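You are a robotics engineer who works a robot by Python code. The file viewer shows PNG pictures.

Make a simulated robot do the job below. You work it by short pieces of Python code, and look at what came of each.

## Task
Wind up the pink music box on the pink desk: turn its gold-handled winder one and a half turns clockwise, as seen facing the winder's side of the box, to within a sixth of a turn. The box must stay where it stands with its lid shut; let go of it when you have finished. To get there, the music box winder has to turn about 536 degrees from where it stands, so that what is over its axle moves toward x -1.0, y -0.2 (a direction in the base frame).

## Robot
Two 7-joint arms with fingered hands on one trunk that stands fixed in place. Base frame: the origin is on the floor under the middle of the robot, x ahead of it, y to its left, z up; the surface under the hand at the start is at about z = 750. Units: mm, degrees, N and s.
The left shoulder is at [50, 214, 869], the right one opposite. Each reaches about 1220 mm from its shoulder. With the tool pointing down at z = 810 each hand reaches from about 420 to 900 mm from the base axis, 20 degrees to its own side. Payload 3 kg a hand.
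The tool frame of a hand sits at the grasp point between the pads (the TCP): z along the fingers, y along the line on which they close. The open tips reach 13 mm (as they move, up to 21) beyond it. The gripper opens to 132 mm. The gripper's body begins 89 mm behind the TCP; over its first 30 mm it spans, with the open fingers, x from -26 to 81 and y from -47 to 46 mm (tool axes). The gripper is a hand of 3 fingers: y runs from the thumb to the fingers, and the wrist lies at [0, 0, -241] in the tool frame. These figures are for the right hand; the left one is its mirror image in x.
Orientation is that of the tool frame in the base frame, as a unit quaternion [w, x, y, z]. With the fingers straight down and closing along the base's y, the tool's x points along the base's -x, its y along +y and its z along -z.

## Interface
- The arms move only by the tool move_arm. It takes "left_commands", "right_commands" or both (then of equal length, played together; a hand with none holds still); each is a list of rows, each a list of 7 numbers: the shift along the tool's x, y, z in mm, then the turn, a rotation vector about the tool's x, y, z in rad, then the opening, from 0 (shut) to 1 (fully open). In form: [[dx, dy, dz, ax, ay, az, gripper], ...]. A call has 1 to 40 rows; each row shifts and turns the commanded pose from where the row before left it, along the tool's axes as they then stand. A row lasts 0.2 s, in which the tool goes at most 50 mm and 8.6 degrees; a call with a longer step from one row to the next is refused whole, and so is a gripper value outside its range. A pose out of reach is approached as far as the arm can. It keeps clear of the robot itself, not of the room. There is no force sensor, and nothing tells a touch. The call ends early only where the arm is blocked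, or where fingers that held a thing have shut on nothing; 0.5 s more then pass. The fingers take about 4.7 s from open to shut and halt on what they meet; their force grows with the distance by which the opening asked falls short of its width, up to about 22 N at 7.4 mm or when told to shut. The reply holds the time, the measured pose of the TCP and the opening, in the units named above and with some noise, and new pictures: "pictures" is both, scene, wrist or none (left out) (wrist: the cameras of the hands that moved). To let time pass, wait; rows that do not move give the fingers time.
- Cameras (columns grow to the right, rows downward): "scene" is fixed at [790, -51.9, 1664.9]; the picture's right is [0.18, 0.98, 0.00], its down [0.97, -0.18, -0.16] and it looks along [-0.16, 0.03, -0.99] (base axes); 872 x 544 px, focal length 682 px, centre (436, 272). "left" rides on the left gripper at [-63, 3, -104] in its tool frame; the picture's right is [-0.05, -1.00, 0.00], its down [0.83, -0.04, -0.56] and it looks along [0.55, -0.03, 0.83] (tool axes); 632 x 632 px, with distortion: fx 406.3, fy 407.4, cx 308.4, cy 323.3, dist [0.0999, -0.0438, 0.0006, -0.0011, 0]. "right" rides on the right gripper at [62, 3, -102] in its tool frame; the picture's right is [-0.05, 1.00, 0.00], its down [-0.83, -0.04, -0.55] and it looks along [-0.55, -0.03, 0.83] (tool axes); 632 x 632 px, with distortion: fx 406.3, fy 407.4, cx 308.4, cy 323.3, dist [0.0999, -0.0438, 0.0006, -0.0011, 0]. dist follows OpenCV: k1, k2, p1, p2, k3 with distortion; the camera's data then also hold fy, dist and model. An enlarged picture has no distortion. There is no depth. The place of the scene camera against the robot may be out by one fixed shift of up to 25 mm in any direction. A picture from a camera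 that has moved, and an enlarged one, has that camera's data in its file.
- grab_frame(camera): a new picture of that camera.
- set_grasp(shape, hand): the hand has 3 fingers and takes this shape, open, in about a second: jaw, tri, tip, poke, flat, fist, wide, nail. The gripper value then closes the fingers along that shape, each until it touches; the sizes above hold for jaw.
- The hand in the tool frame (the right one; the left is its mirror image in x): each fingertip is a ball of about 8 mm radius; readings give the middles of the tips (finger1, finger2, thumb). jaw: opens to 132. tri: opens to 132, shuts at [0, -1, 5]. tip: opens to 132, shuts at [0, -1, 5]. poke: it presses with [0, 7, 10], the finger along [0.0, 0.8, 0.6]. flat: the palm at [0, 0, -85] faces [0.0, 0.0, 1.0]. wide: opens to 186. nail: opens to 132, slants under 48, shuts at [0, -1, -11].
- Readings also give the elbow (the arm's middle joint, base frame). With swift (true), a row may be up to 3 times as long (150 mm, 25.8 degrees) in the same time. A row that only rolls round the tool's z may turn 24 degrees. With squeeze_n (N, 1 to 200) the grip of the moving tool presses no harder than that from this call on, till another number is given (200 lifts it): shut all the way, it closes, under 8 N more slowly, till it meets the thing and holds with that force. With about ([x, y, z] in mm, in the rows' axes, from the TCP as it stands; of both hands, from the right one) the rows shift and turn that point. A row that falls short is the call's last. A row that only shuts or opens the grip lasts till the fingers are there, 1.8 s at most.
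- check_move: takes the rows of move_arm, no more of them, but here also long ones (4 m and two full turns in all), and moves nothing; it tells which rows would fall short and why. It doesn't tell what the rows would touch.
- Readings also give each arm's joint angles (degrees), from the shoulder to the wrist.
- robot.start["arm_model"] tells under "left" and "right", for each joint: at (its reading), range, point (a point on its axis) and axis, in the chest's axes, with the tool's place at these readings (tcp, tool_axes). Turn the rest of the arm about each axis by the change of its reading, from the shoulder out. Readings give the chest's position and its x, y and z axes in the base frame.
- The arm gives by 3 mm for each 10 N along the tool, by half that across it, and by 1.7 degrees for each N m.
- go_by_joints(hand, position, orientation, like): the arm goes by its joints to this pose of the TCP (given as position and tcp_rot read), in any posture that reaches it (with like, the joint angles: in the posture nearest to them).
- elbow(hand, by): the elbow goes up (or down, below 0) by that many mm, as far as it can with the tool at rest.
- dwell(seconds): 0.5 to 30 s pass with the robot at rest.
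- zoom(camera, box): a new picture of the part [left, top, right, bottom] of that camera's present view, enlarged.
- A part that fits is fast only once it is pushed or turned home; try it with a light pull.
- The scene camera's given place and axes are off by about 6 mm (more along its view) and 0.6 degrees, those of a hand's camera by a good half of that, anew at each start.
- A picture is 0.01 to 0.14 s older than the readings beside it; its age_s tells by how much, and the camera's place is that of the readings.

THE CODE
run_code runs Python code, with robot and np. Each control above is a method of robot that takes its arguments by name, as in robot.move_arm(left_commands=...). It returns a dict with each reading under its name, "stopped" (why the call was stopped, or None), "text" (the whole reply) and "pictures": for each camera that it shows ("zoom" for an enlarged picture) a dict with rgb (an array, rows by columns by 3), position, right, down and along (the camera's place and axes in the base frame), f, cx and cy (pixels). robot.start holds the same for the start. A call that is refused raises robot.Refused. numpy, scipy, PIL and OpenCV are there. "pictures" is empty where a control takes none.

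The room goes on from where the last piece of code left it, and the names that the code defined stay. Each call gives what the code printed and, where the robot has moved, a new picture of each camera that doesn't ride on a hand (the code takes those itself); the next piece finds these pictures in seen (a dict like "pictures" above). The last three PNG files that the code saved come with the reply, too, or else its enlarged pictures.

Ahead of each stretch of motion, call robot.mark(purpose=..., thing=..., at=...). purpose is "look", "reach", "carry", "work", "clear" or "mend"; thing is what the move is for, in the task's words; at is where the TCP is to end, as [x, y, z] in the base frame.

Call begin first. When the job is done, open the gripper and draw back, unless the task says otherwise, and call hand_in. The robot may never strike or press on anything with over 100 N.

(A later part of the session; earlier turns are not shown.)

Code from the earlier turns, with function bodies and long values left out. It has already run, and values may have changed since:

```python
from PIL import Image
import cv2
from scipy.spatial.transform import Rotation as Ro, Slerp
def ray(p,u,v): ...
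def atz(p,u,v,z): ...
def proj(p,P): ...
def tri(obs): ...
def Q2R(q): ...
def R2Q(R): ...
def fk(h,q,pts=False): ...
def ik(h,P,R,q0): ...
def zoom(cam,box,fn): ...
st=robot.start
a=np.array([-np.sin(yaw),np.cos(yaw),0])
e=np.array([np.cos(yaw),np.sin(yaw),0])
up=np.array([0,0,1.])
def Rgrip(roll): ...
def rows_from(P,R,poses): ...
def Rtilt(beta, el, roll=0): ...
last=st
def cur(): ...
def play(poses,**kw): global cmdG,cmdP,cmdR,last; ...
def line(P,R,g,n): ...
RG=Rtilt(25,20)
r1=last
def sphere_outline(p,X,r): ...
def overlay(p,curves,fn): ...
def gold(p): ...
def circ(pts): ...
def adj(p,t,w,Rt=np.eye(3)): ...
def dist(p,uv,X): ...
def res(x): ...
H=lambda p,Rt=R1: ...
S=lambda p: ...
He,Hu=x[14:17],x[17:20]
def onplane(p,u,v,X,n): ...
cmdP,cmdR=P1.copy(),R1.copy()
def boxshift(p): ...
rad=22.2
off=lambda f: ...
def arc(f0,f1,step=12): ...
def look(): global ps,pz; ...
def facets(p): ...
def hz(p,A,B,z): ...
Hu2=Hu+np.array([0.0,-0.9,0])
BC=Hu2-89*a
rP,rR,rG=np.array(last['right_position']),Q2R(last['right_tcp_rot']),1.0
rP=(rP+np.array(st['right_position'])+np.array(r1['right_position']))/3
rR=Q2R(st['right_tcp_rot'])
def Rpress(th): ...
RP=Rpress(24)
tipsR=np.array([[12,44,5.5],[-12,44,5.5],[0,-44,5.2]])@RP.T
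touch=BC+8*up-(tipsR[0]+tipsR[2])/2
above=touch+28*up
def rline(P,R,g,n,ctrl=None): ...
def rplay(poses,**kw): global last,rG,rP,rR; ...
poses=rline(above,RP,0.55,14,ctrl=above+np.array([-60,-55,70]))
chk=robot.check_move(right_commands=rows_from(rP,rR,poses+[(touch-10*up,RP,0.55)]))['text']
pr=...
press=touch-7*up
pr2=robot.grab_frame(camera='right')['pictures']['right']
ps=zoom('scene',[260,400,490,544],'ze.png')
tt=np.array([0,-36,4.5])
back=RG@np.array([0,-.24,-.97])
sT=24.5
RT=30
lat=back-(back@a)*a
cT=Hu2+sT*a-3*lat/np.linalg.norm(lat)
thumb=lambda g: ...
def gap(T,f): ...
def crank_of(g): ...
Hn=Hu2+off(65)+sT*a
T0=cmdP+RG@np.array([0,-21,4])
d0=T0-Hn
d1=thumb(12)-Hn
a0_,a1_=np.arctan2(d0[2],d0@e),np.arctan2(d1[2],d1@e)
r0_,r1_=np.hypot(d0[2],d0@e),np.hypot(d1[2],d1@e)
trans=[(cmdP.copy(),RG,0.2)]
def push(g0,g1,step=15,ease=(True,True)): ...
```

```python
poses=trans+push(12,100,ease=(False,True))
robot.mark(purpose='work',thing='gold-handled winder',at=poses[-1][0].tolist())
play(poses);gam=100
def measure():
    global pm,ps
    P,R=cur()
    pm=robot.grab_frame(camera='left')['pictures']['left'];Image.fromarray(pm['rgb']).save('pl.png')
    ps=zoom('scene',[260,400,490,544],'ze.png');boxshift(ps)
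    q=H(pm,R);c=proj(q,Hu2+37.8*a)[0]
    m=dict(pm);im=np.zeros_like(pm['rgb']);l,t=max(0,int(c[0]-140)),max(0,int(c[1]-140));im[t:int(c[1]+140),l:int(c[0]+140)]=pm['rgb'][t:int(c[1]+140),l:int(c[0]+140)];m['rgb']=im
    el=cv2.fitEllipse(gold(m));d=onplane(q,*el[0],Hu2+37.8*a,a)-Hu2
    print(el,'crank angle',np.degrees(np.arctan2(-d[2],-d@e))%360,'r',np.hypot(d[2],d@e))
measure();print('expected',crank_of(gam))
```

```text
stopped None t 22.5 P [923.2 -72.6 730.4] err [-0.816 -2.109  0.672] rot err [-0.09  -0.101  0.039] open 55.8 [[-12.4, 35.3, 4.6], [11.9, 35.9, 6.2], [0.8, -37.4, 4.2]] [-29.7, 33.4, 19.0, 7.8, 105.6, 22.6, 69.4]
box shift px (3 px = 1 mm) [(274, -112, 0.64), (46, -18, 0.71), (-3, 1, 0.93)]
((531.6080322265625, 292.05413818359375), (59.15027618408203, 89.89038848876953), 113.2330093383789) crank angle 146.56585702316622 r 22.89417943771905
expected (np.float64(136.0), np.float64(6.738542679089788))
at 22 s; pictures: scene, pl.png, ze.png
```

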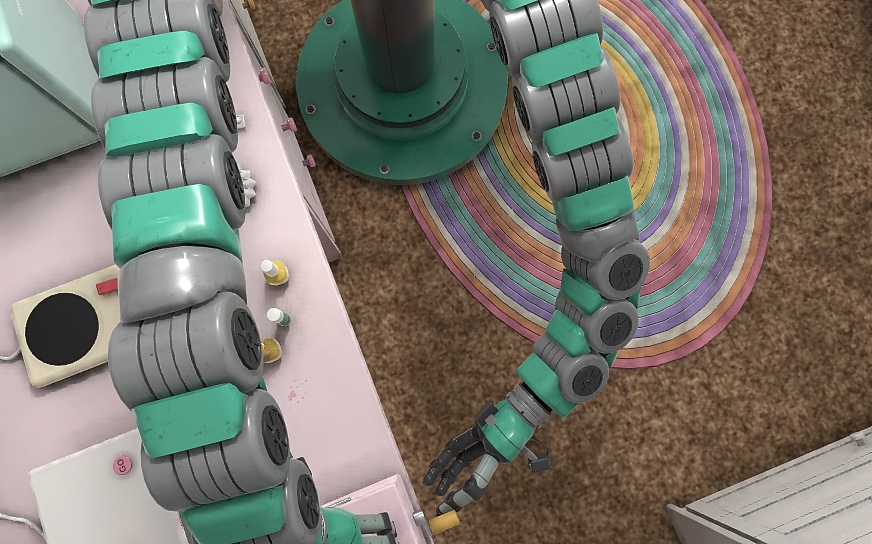

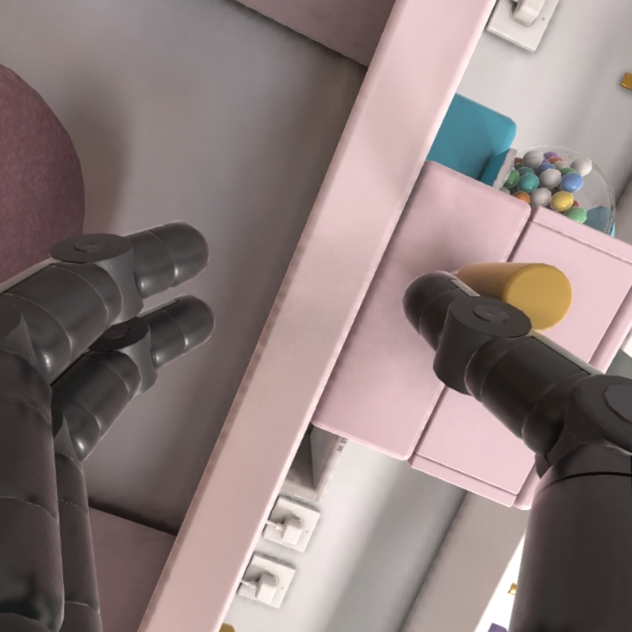

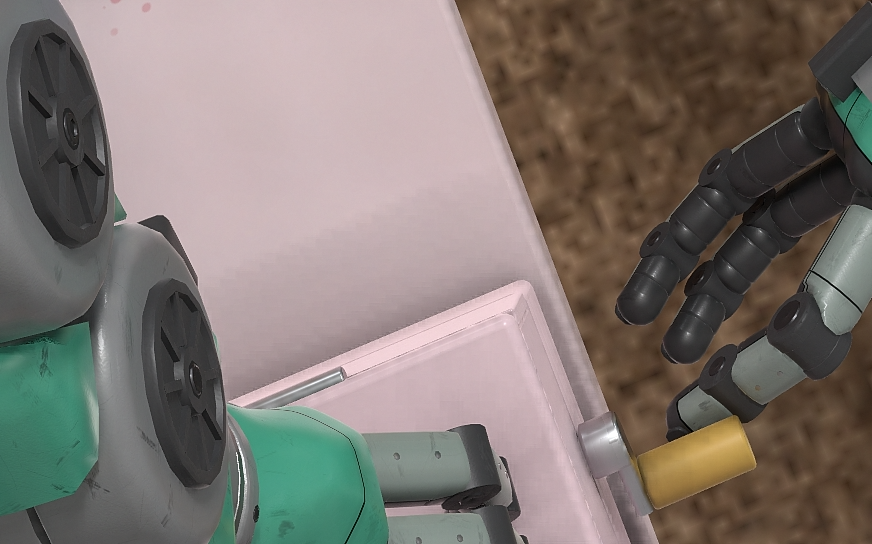

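```python
poses=push(gam,305)
robot.mark(purpose='work',thing='gold-handled winder',at=poses[-1][0].tolist())
play(poses);gam=305
measure();print('expected',crank_of(gam),last['right_position'])
```

```text
stopped None t 25.8 P [903.4 -76.3 783.9] err [ 1.373 -1.455  0.054] rot err [-0.09  -0.101  0.039] open 55.5 [[-12.4, 35.3, 4.6], [11.9, 35.9, 6.2], [0.8, -37.4, 4.2]] [-26.8, 28.4, 18.6, 12.7, 101.0, 21.8, 60.1]
box shift px (3 px = 1 mm) [(269, -110, 0.65), (46, -18, 0.7), (-3, 1, 0.97)]
((386.765380859375, 306.55682373046875), (64.19600677490234, 88.84844970703125), 104.96857452392578) crank angle 335.86203658454235 r 22.08098735170225
expected (np.float64(344.0), np.float64(4.532746065312945)) [957.7, -184.5, 866.0]
at 26 s; pictures: scene, pl.png, ze.png
```

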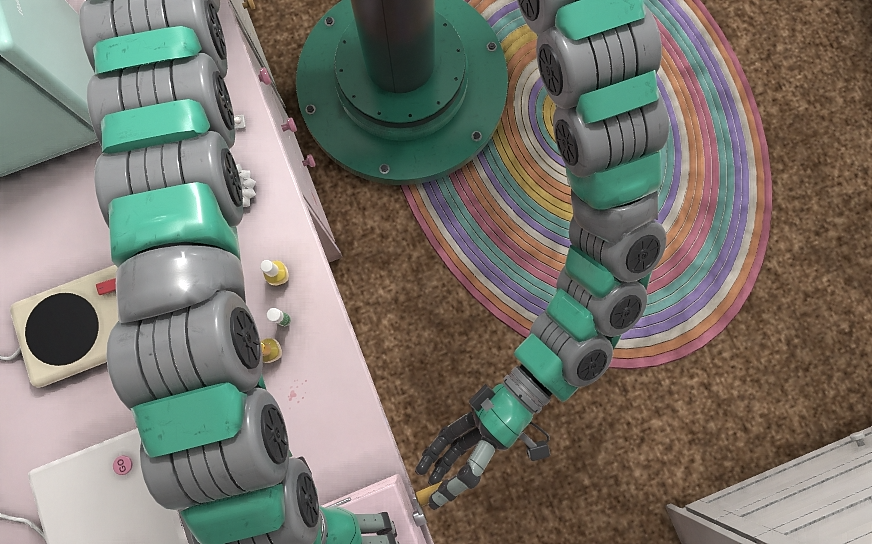

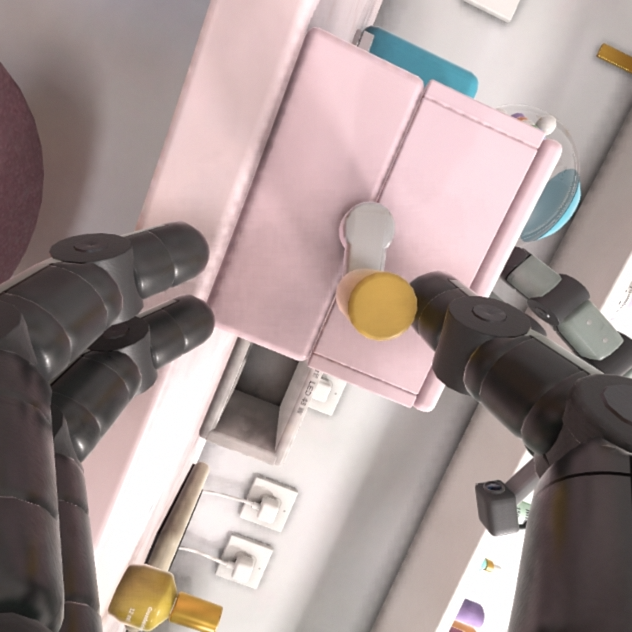

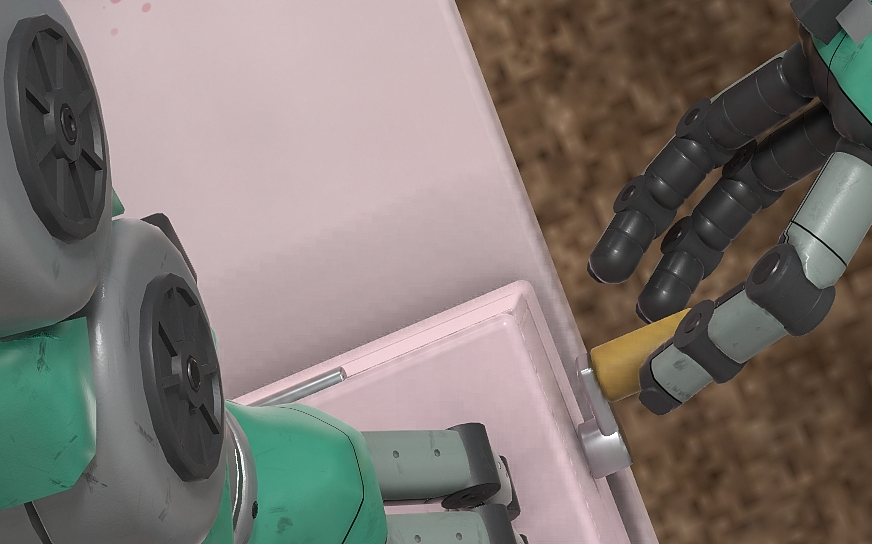

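```python
poses=push(gam,491)
robot.mark(purpose='work',thing='gold-handled winder',at=poses[-1][0].tolist())
play(poses);gam=491
measure();print('expected',crank_of(gam),last['right_position'])
```

```text
stopped None t 29.5 P [938.6 -69.6 734.5] err [ 0.387 -1.92  -2.131] rot err [-0.055 -0.013 -0.074] open 55.6 [[-12.4, 35.3, 4.6], [11.9, 35.9, 6.2], [0.8, -37.4, 4.2]] [-22.5, 33.0, 14.3, 7.7, 105.4, 21.7, 69.4]
box shift px (3 px = 1 mm) [(278, -114, 0.65), (41, -16, 0.7), (-3, 1, 0.93)]
((553.4135131835938, 328.774169921875), (23.730363845825195, 59.3355712890625), 123.91841125488281) crank angle 187.46350909360598 r 27.07756867897272
expected (np.float64(533.0), np.float64(13.624476209568526)) [957.7, -184.7, 866.1]
at 30 s; pictures: scene, pl.png, ze.png
```

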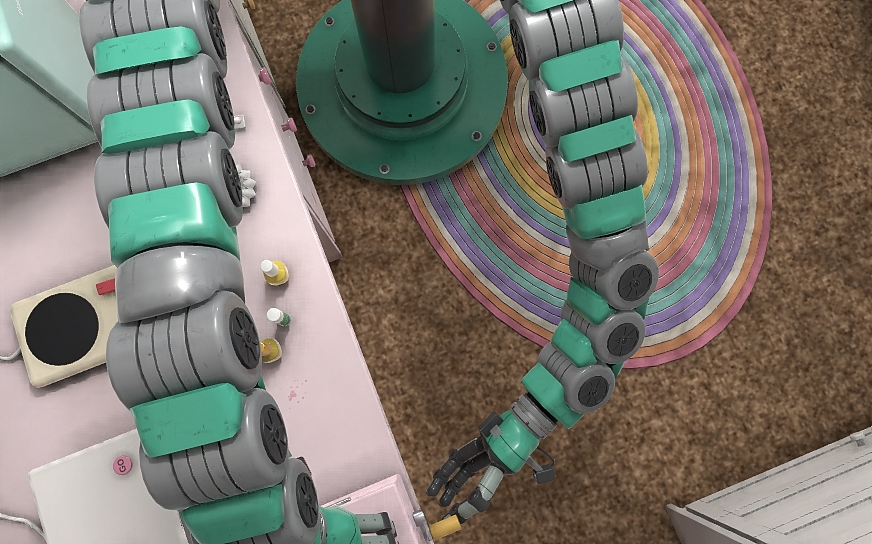

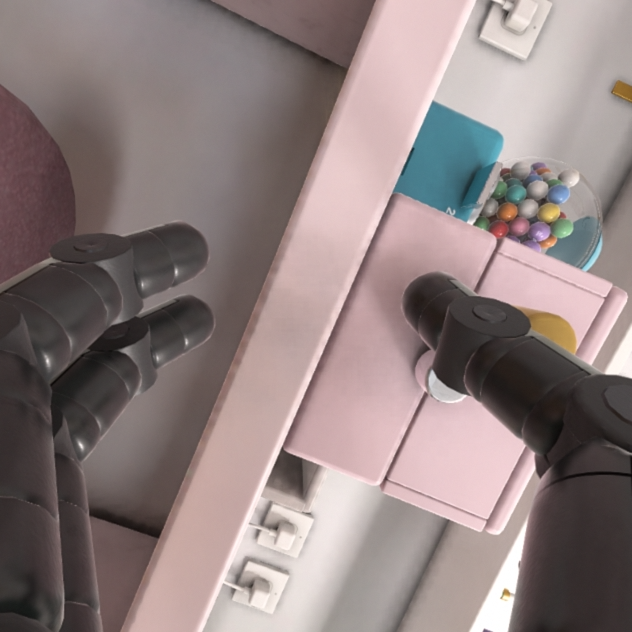

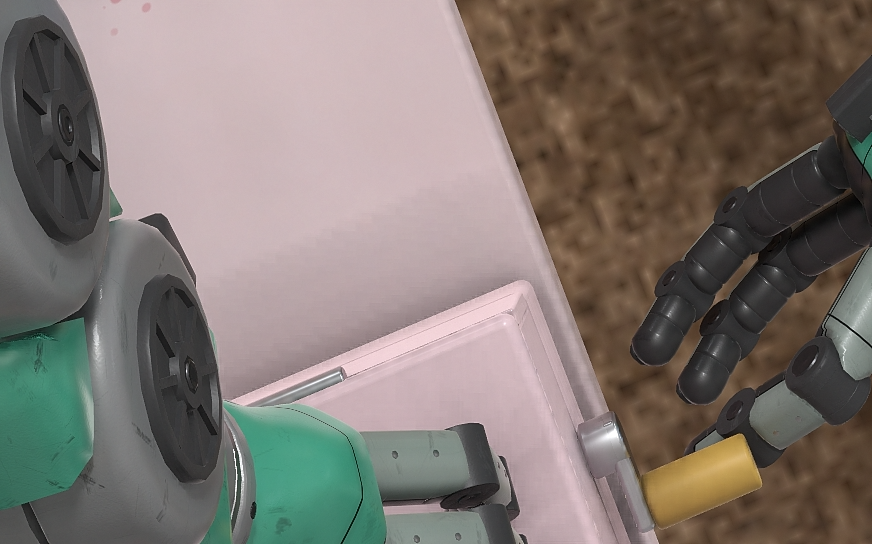

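```python
A=cmdP.copy();B=A+65*a-4*up;E=A+120*a+50*up-45*e
poses=[];n=10;g=.42
for i in range(1,n+1):
    u=(1-np.cos(np.pi*i/n))/2;P=(1-u)**2*A+2*u*(1-u)*B+u*u*E
    if (P-A)@a>50:g=min(1,g+.1)
    poses.append((P,RG,g))
robot.mark(purpose='clear',thing='gold-handled winder',at=E.tolist())
play(poses)
P,R=cur();pm=robot.grab_frame(camera='left')['pictures']['left'];Image.fromarray(pm['rgb']).save('pl.png')
c=proj(H(pm,R),Hu2+20*a)[0];bx=[int(c[0]-70),int(c[1]-70),int(c[0]+70),int(c[1]+70)]
def final_angle():
    z=zoom('left',bx,'zf.png');el=cv2.fitEllipse(gold(z));d=onplane(H(z,R),*el[0],Hu2+37.8*a,a)-Hu2
    print('turned',360+np.degrees(np.arctan2(-d[2],-d@e))%360-3.9,'r',np.hypot(d[2],d@e),el)
final_angle()
```

```text
stopped None t 32.1 P [872.2  37.5 786. ] err [ 1.438 -3.794 -0.631] rot err [-0.118 -0.098 -0.113] open 130.8 [[-12.0, 72.5, 5.0], [11.5, 73.6, 4.8], [0.0, -75.1, 4.8]] [-22.7, 27.1, 24.3, 14.1, 87.7, 24.2, 58.3]
turned 538.5304496016099 r 20.151310702624308 ((409.95751953125, 145.80679321289062), (144.89027404785156, 200.73995971679688), 28.70165252685547)
at 32 s; pictures: scene, pl.png, zf.png
```

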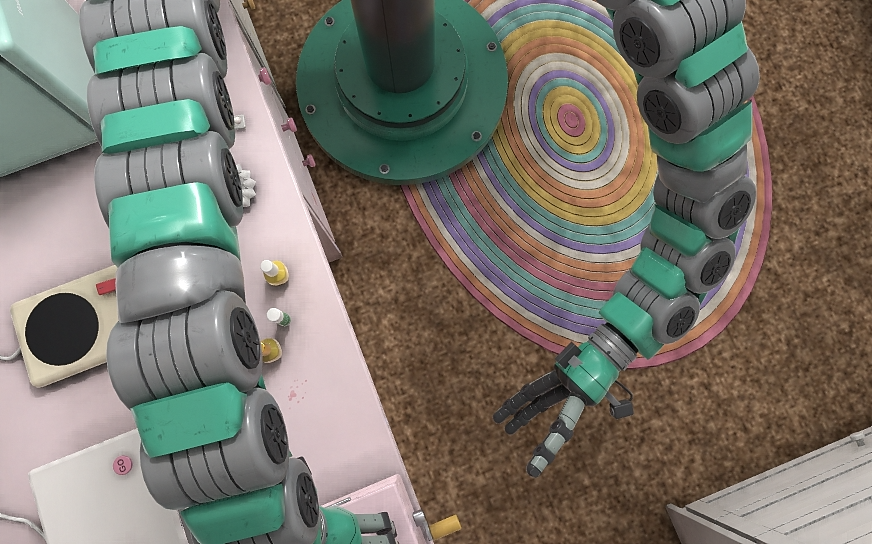

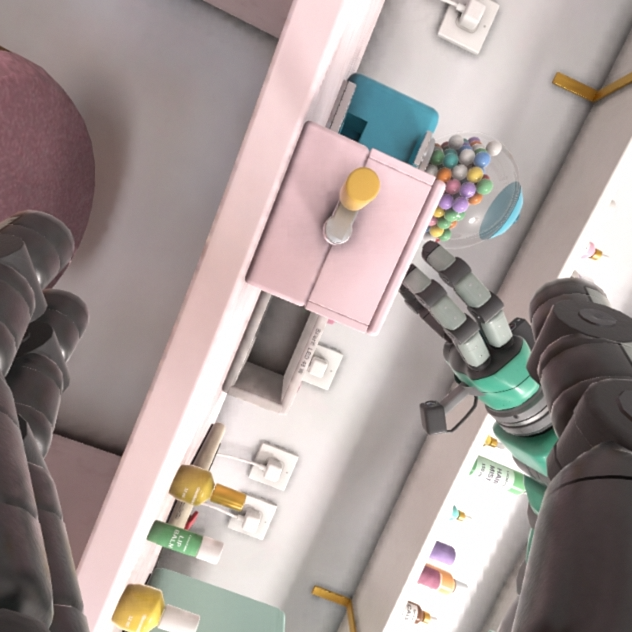

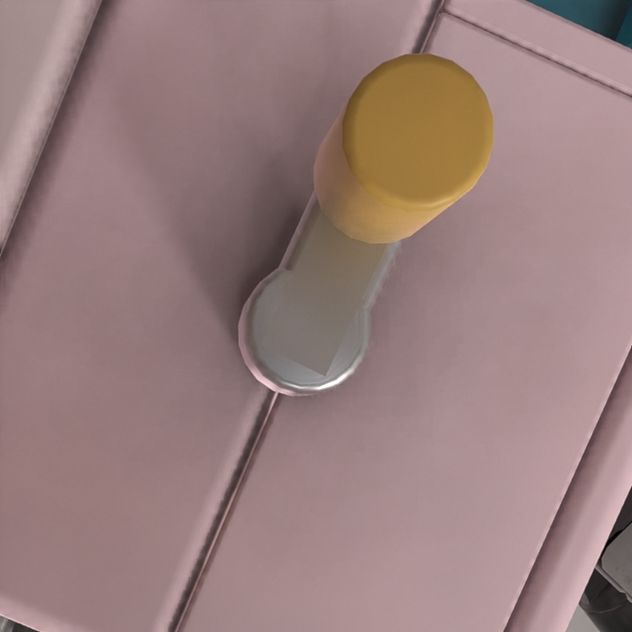

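```python
E=rP+np.array([-70,-25,105.])
poses=rline(E,RP,0.55,10,ctrl=rP+70*up)
g=.55;pp=[]
for P_,R_,_ in poses:
    if P_[2]-rP[2]>25:g=min(1,g+.08)
    pp.append((P_,R_,g))
chk=robot.check_move(right_commands=rows_from(rP,rR,pp))['text'];print(chk)
if chk.startswith('every'):
    robot.mark(purpose='clear',thing='pink music box',at=E.tolist())
    rplay(pp)
    final_angle()
    ps=zoom('scene',[260,400,490,544],'ze.png');boxshift(ps)
    pr=robot.grab_frame(camera='right')['pictures']['right'];Image.fromarray(pr['rgb']).save('pr.png')
```

```text
every row is in reach
right fingertips at the last pose, as now bent (base frame): [[870.0, -168.0, 956.0], [892.0, -164.0, 966.0], [898.0, -253.0, 957.0]]
stopped None [887.8, -209.4, 963.9] err [ 0.777 -0.147  1.585] [-0.045 -0.099 -0.178] 132.1 [[11.9, 74.1, 4.8], [-12.6, 74.0, 4.4], [-0.4, -74.4, 4.6]] [13.4, 19.2, -6.9, 8.0, 16.3, 22.3, -103.9] [526.9, -249.2, 1266.2]
turned 538.5238527122432 r 20.20953332087639 ((410.2841491699219, 146.9530029296875), (145.0328826904297, 199.5862579345703), 28.511474609375)
box shift px (3 px = 1 mm) [(-1, 3, 0.89), (-185, 40, 0.54), (-4, 1, 0.94)]
at 35 s; pictures: scene, zf.png, ze.png, pr.png
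```

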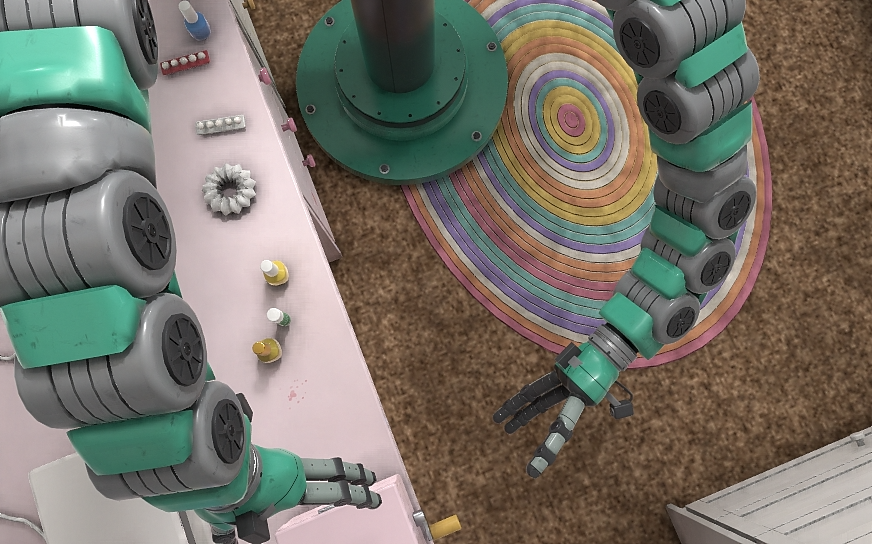

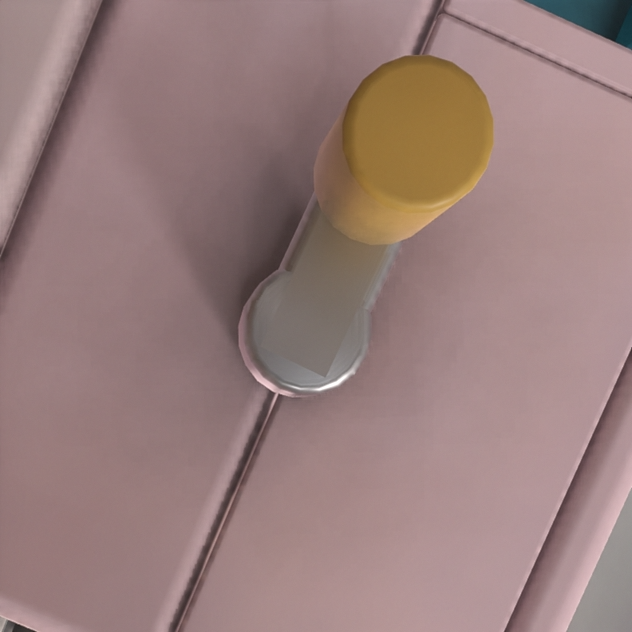

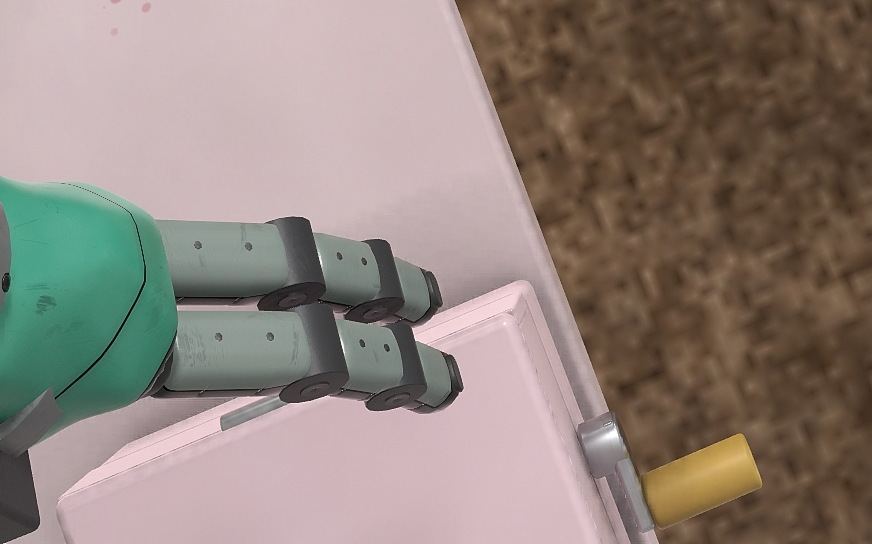

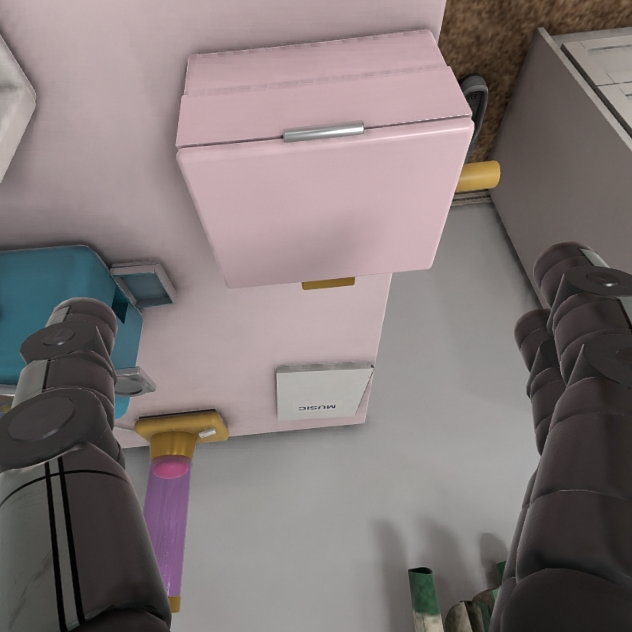

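Request:
hand_in()

```text
Handed in.
```

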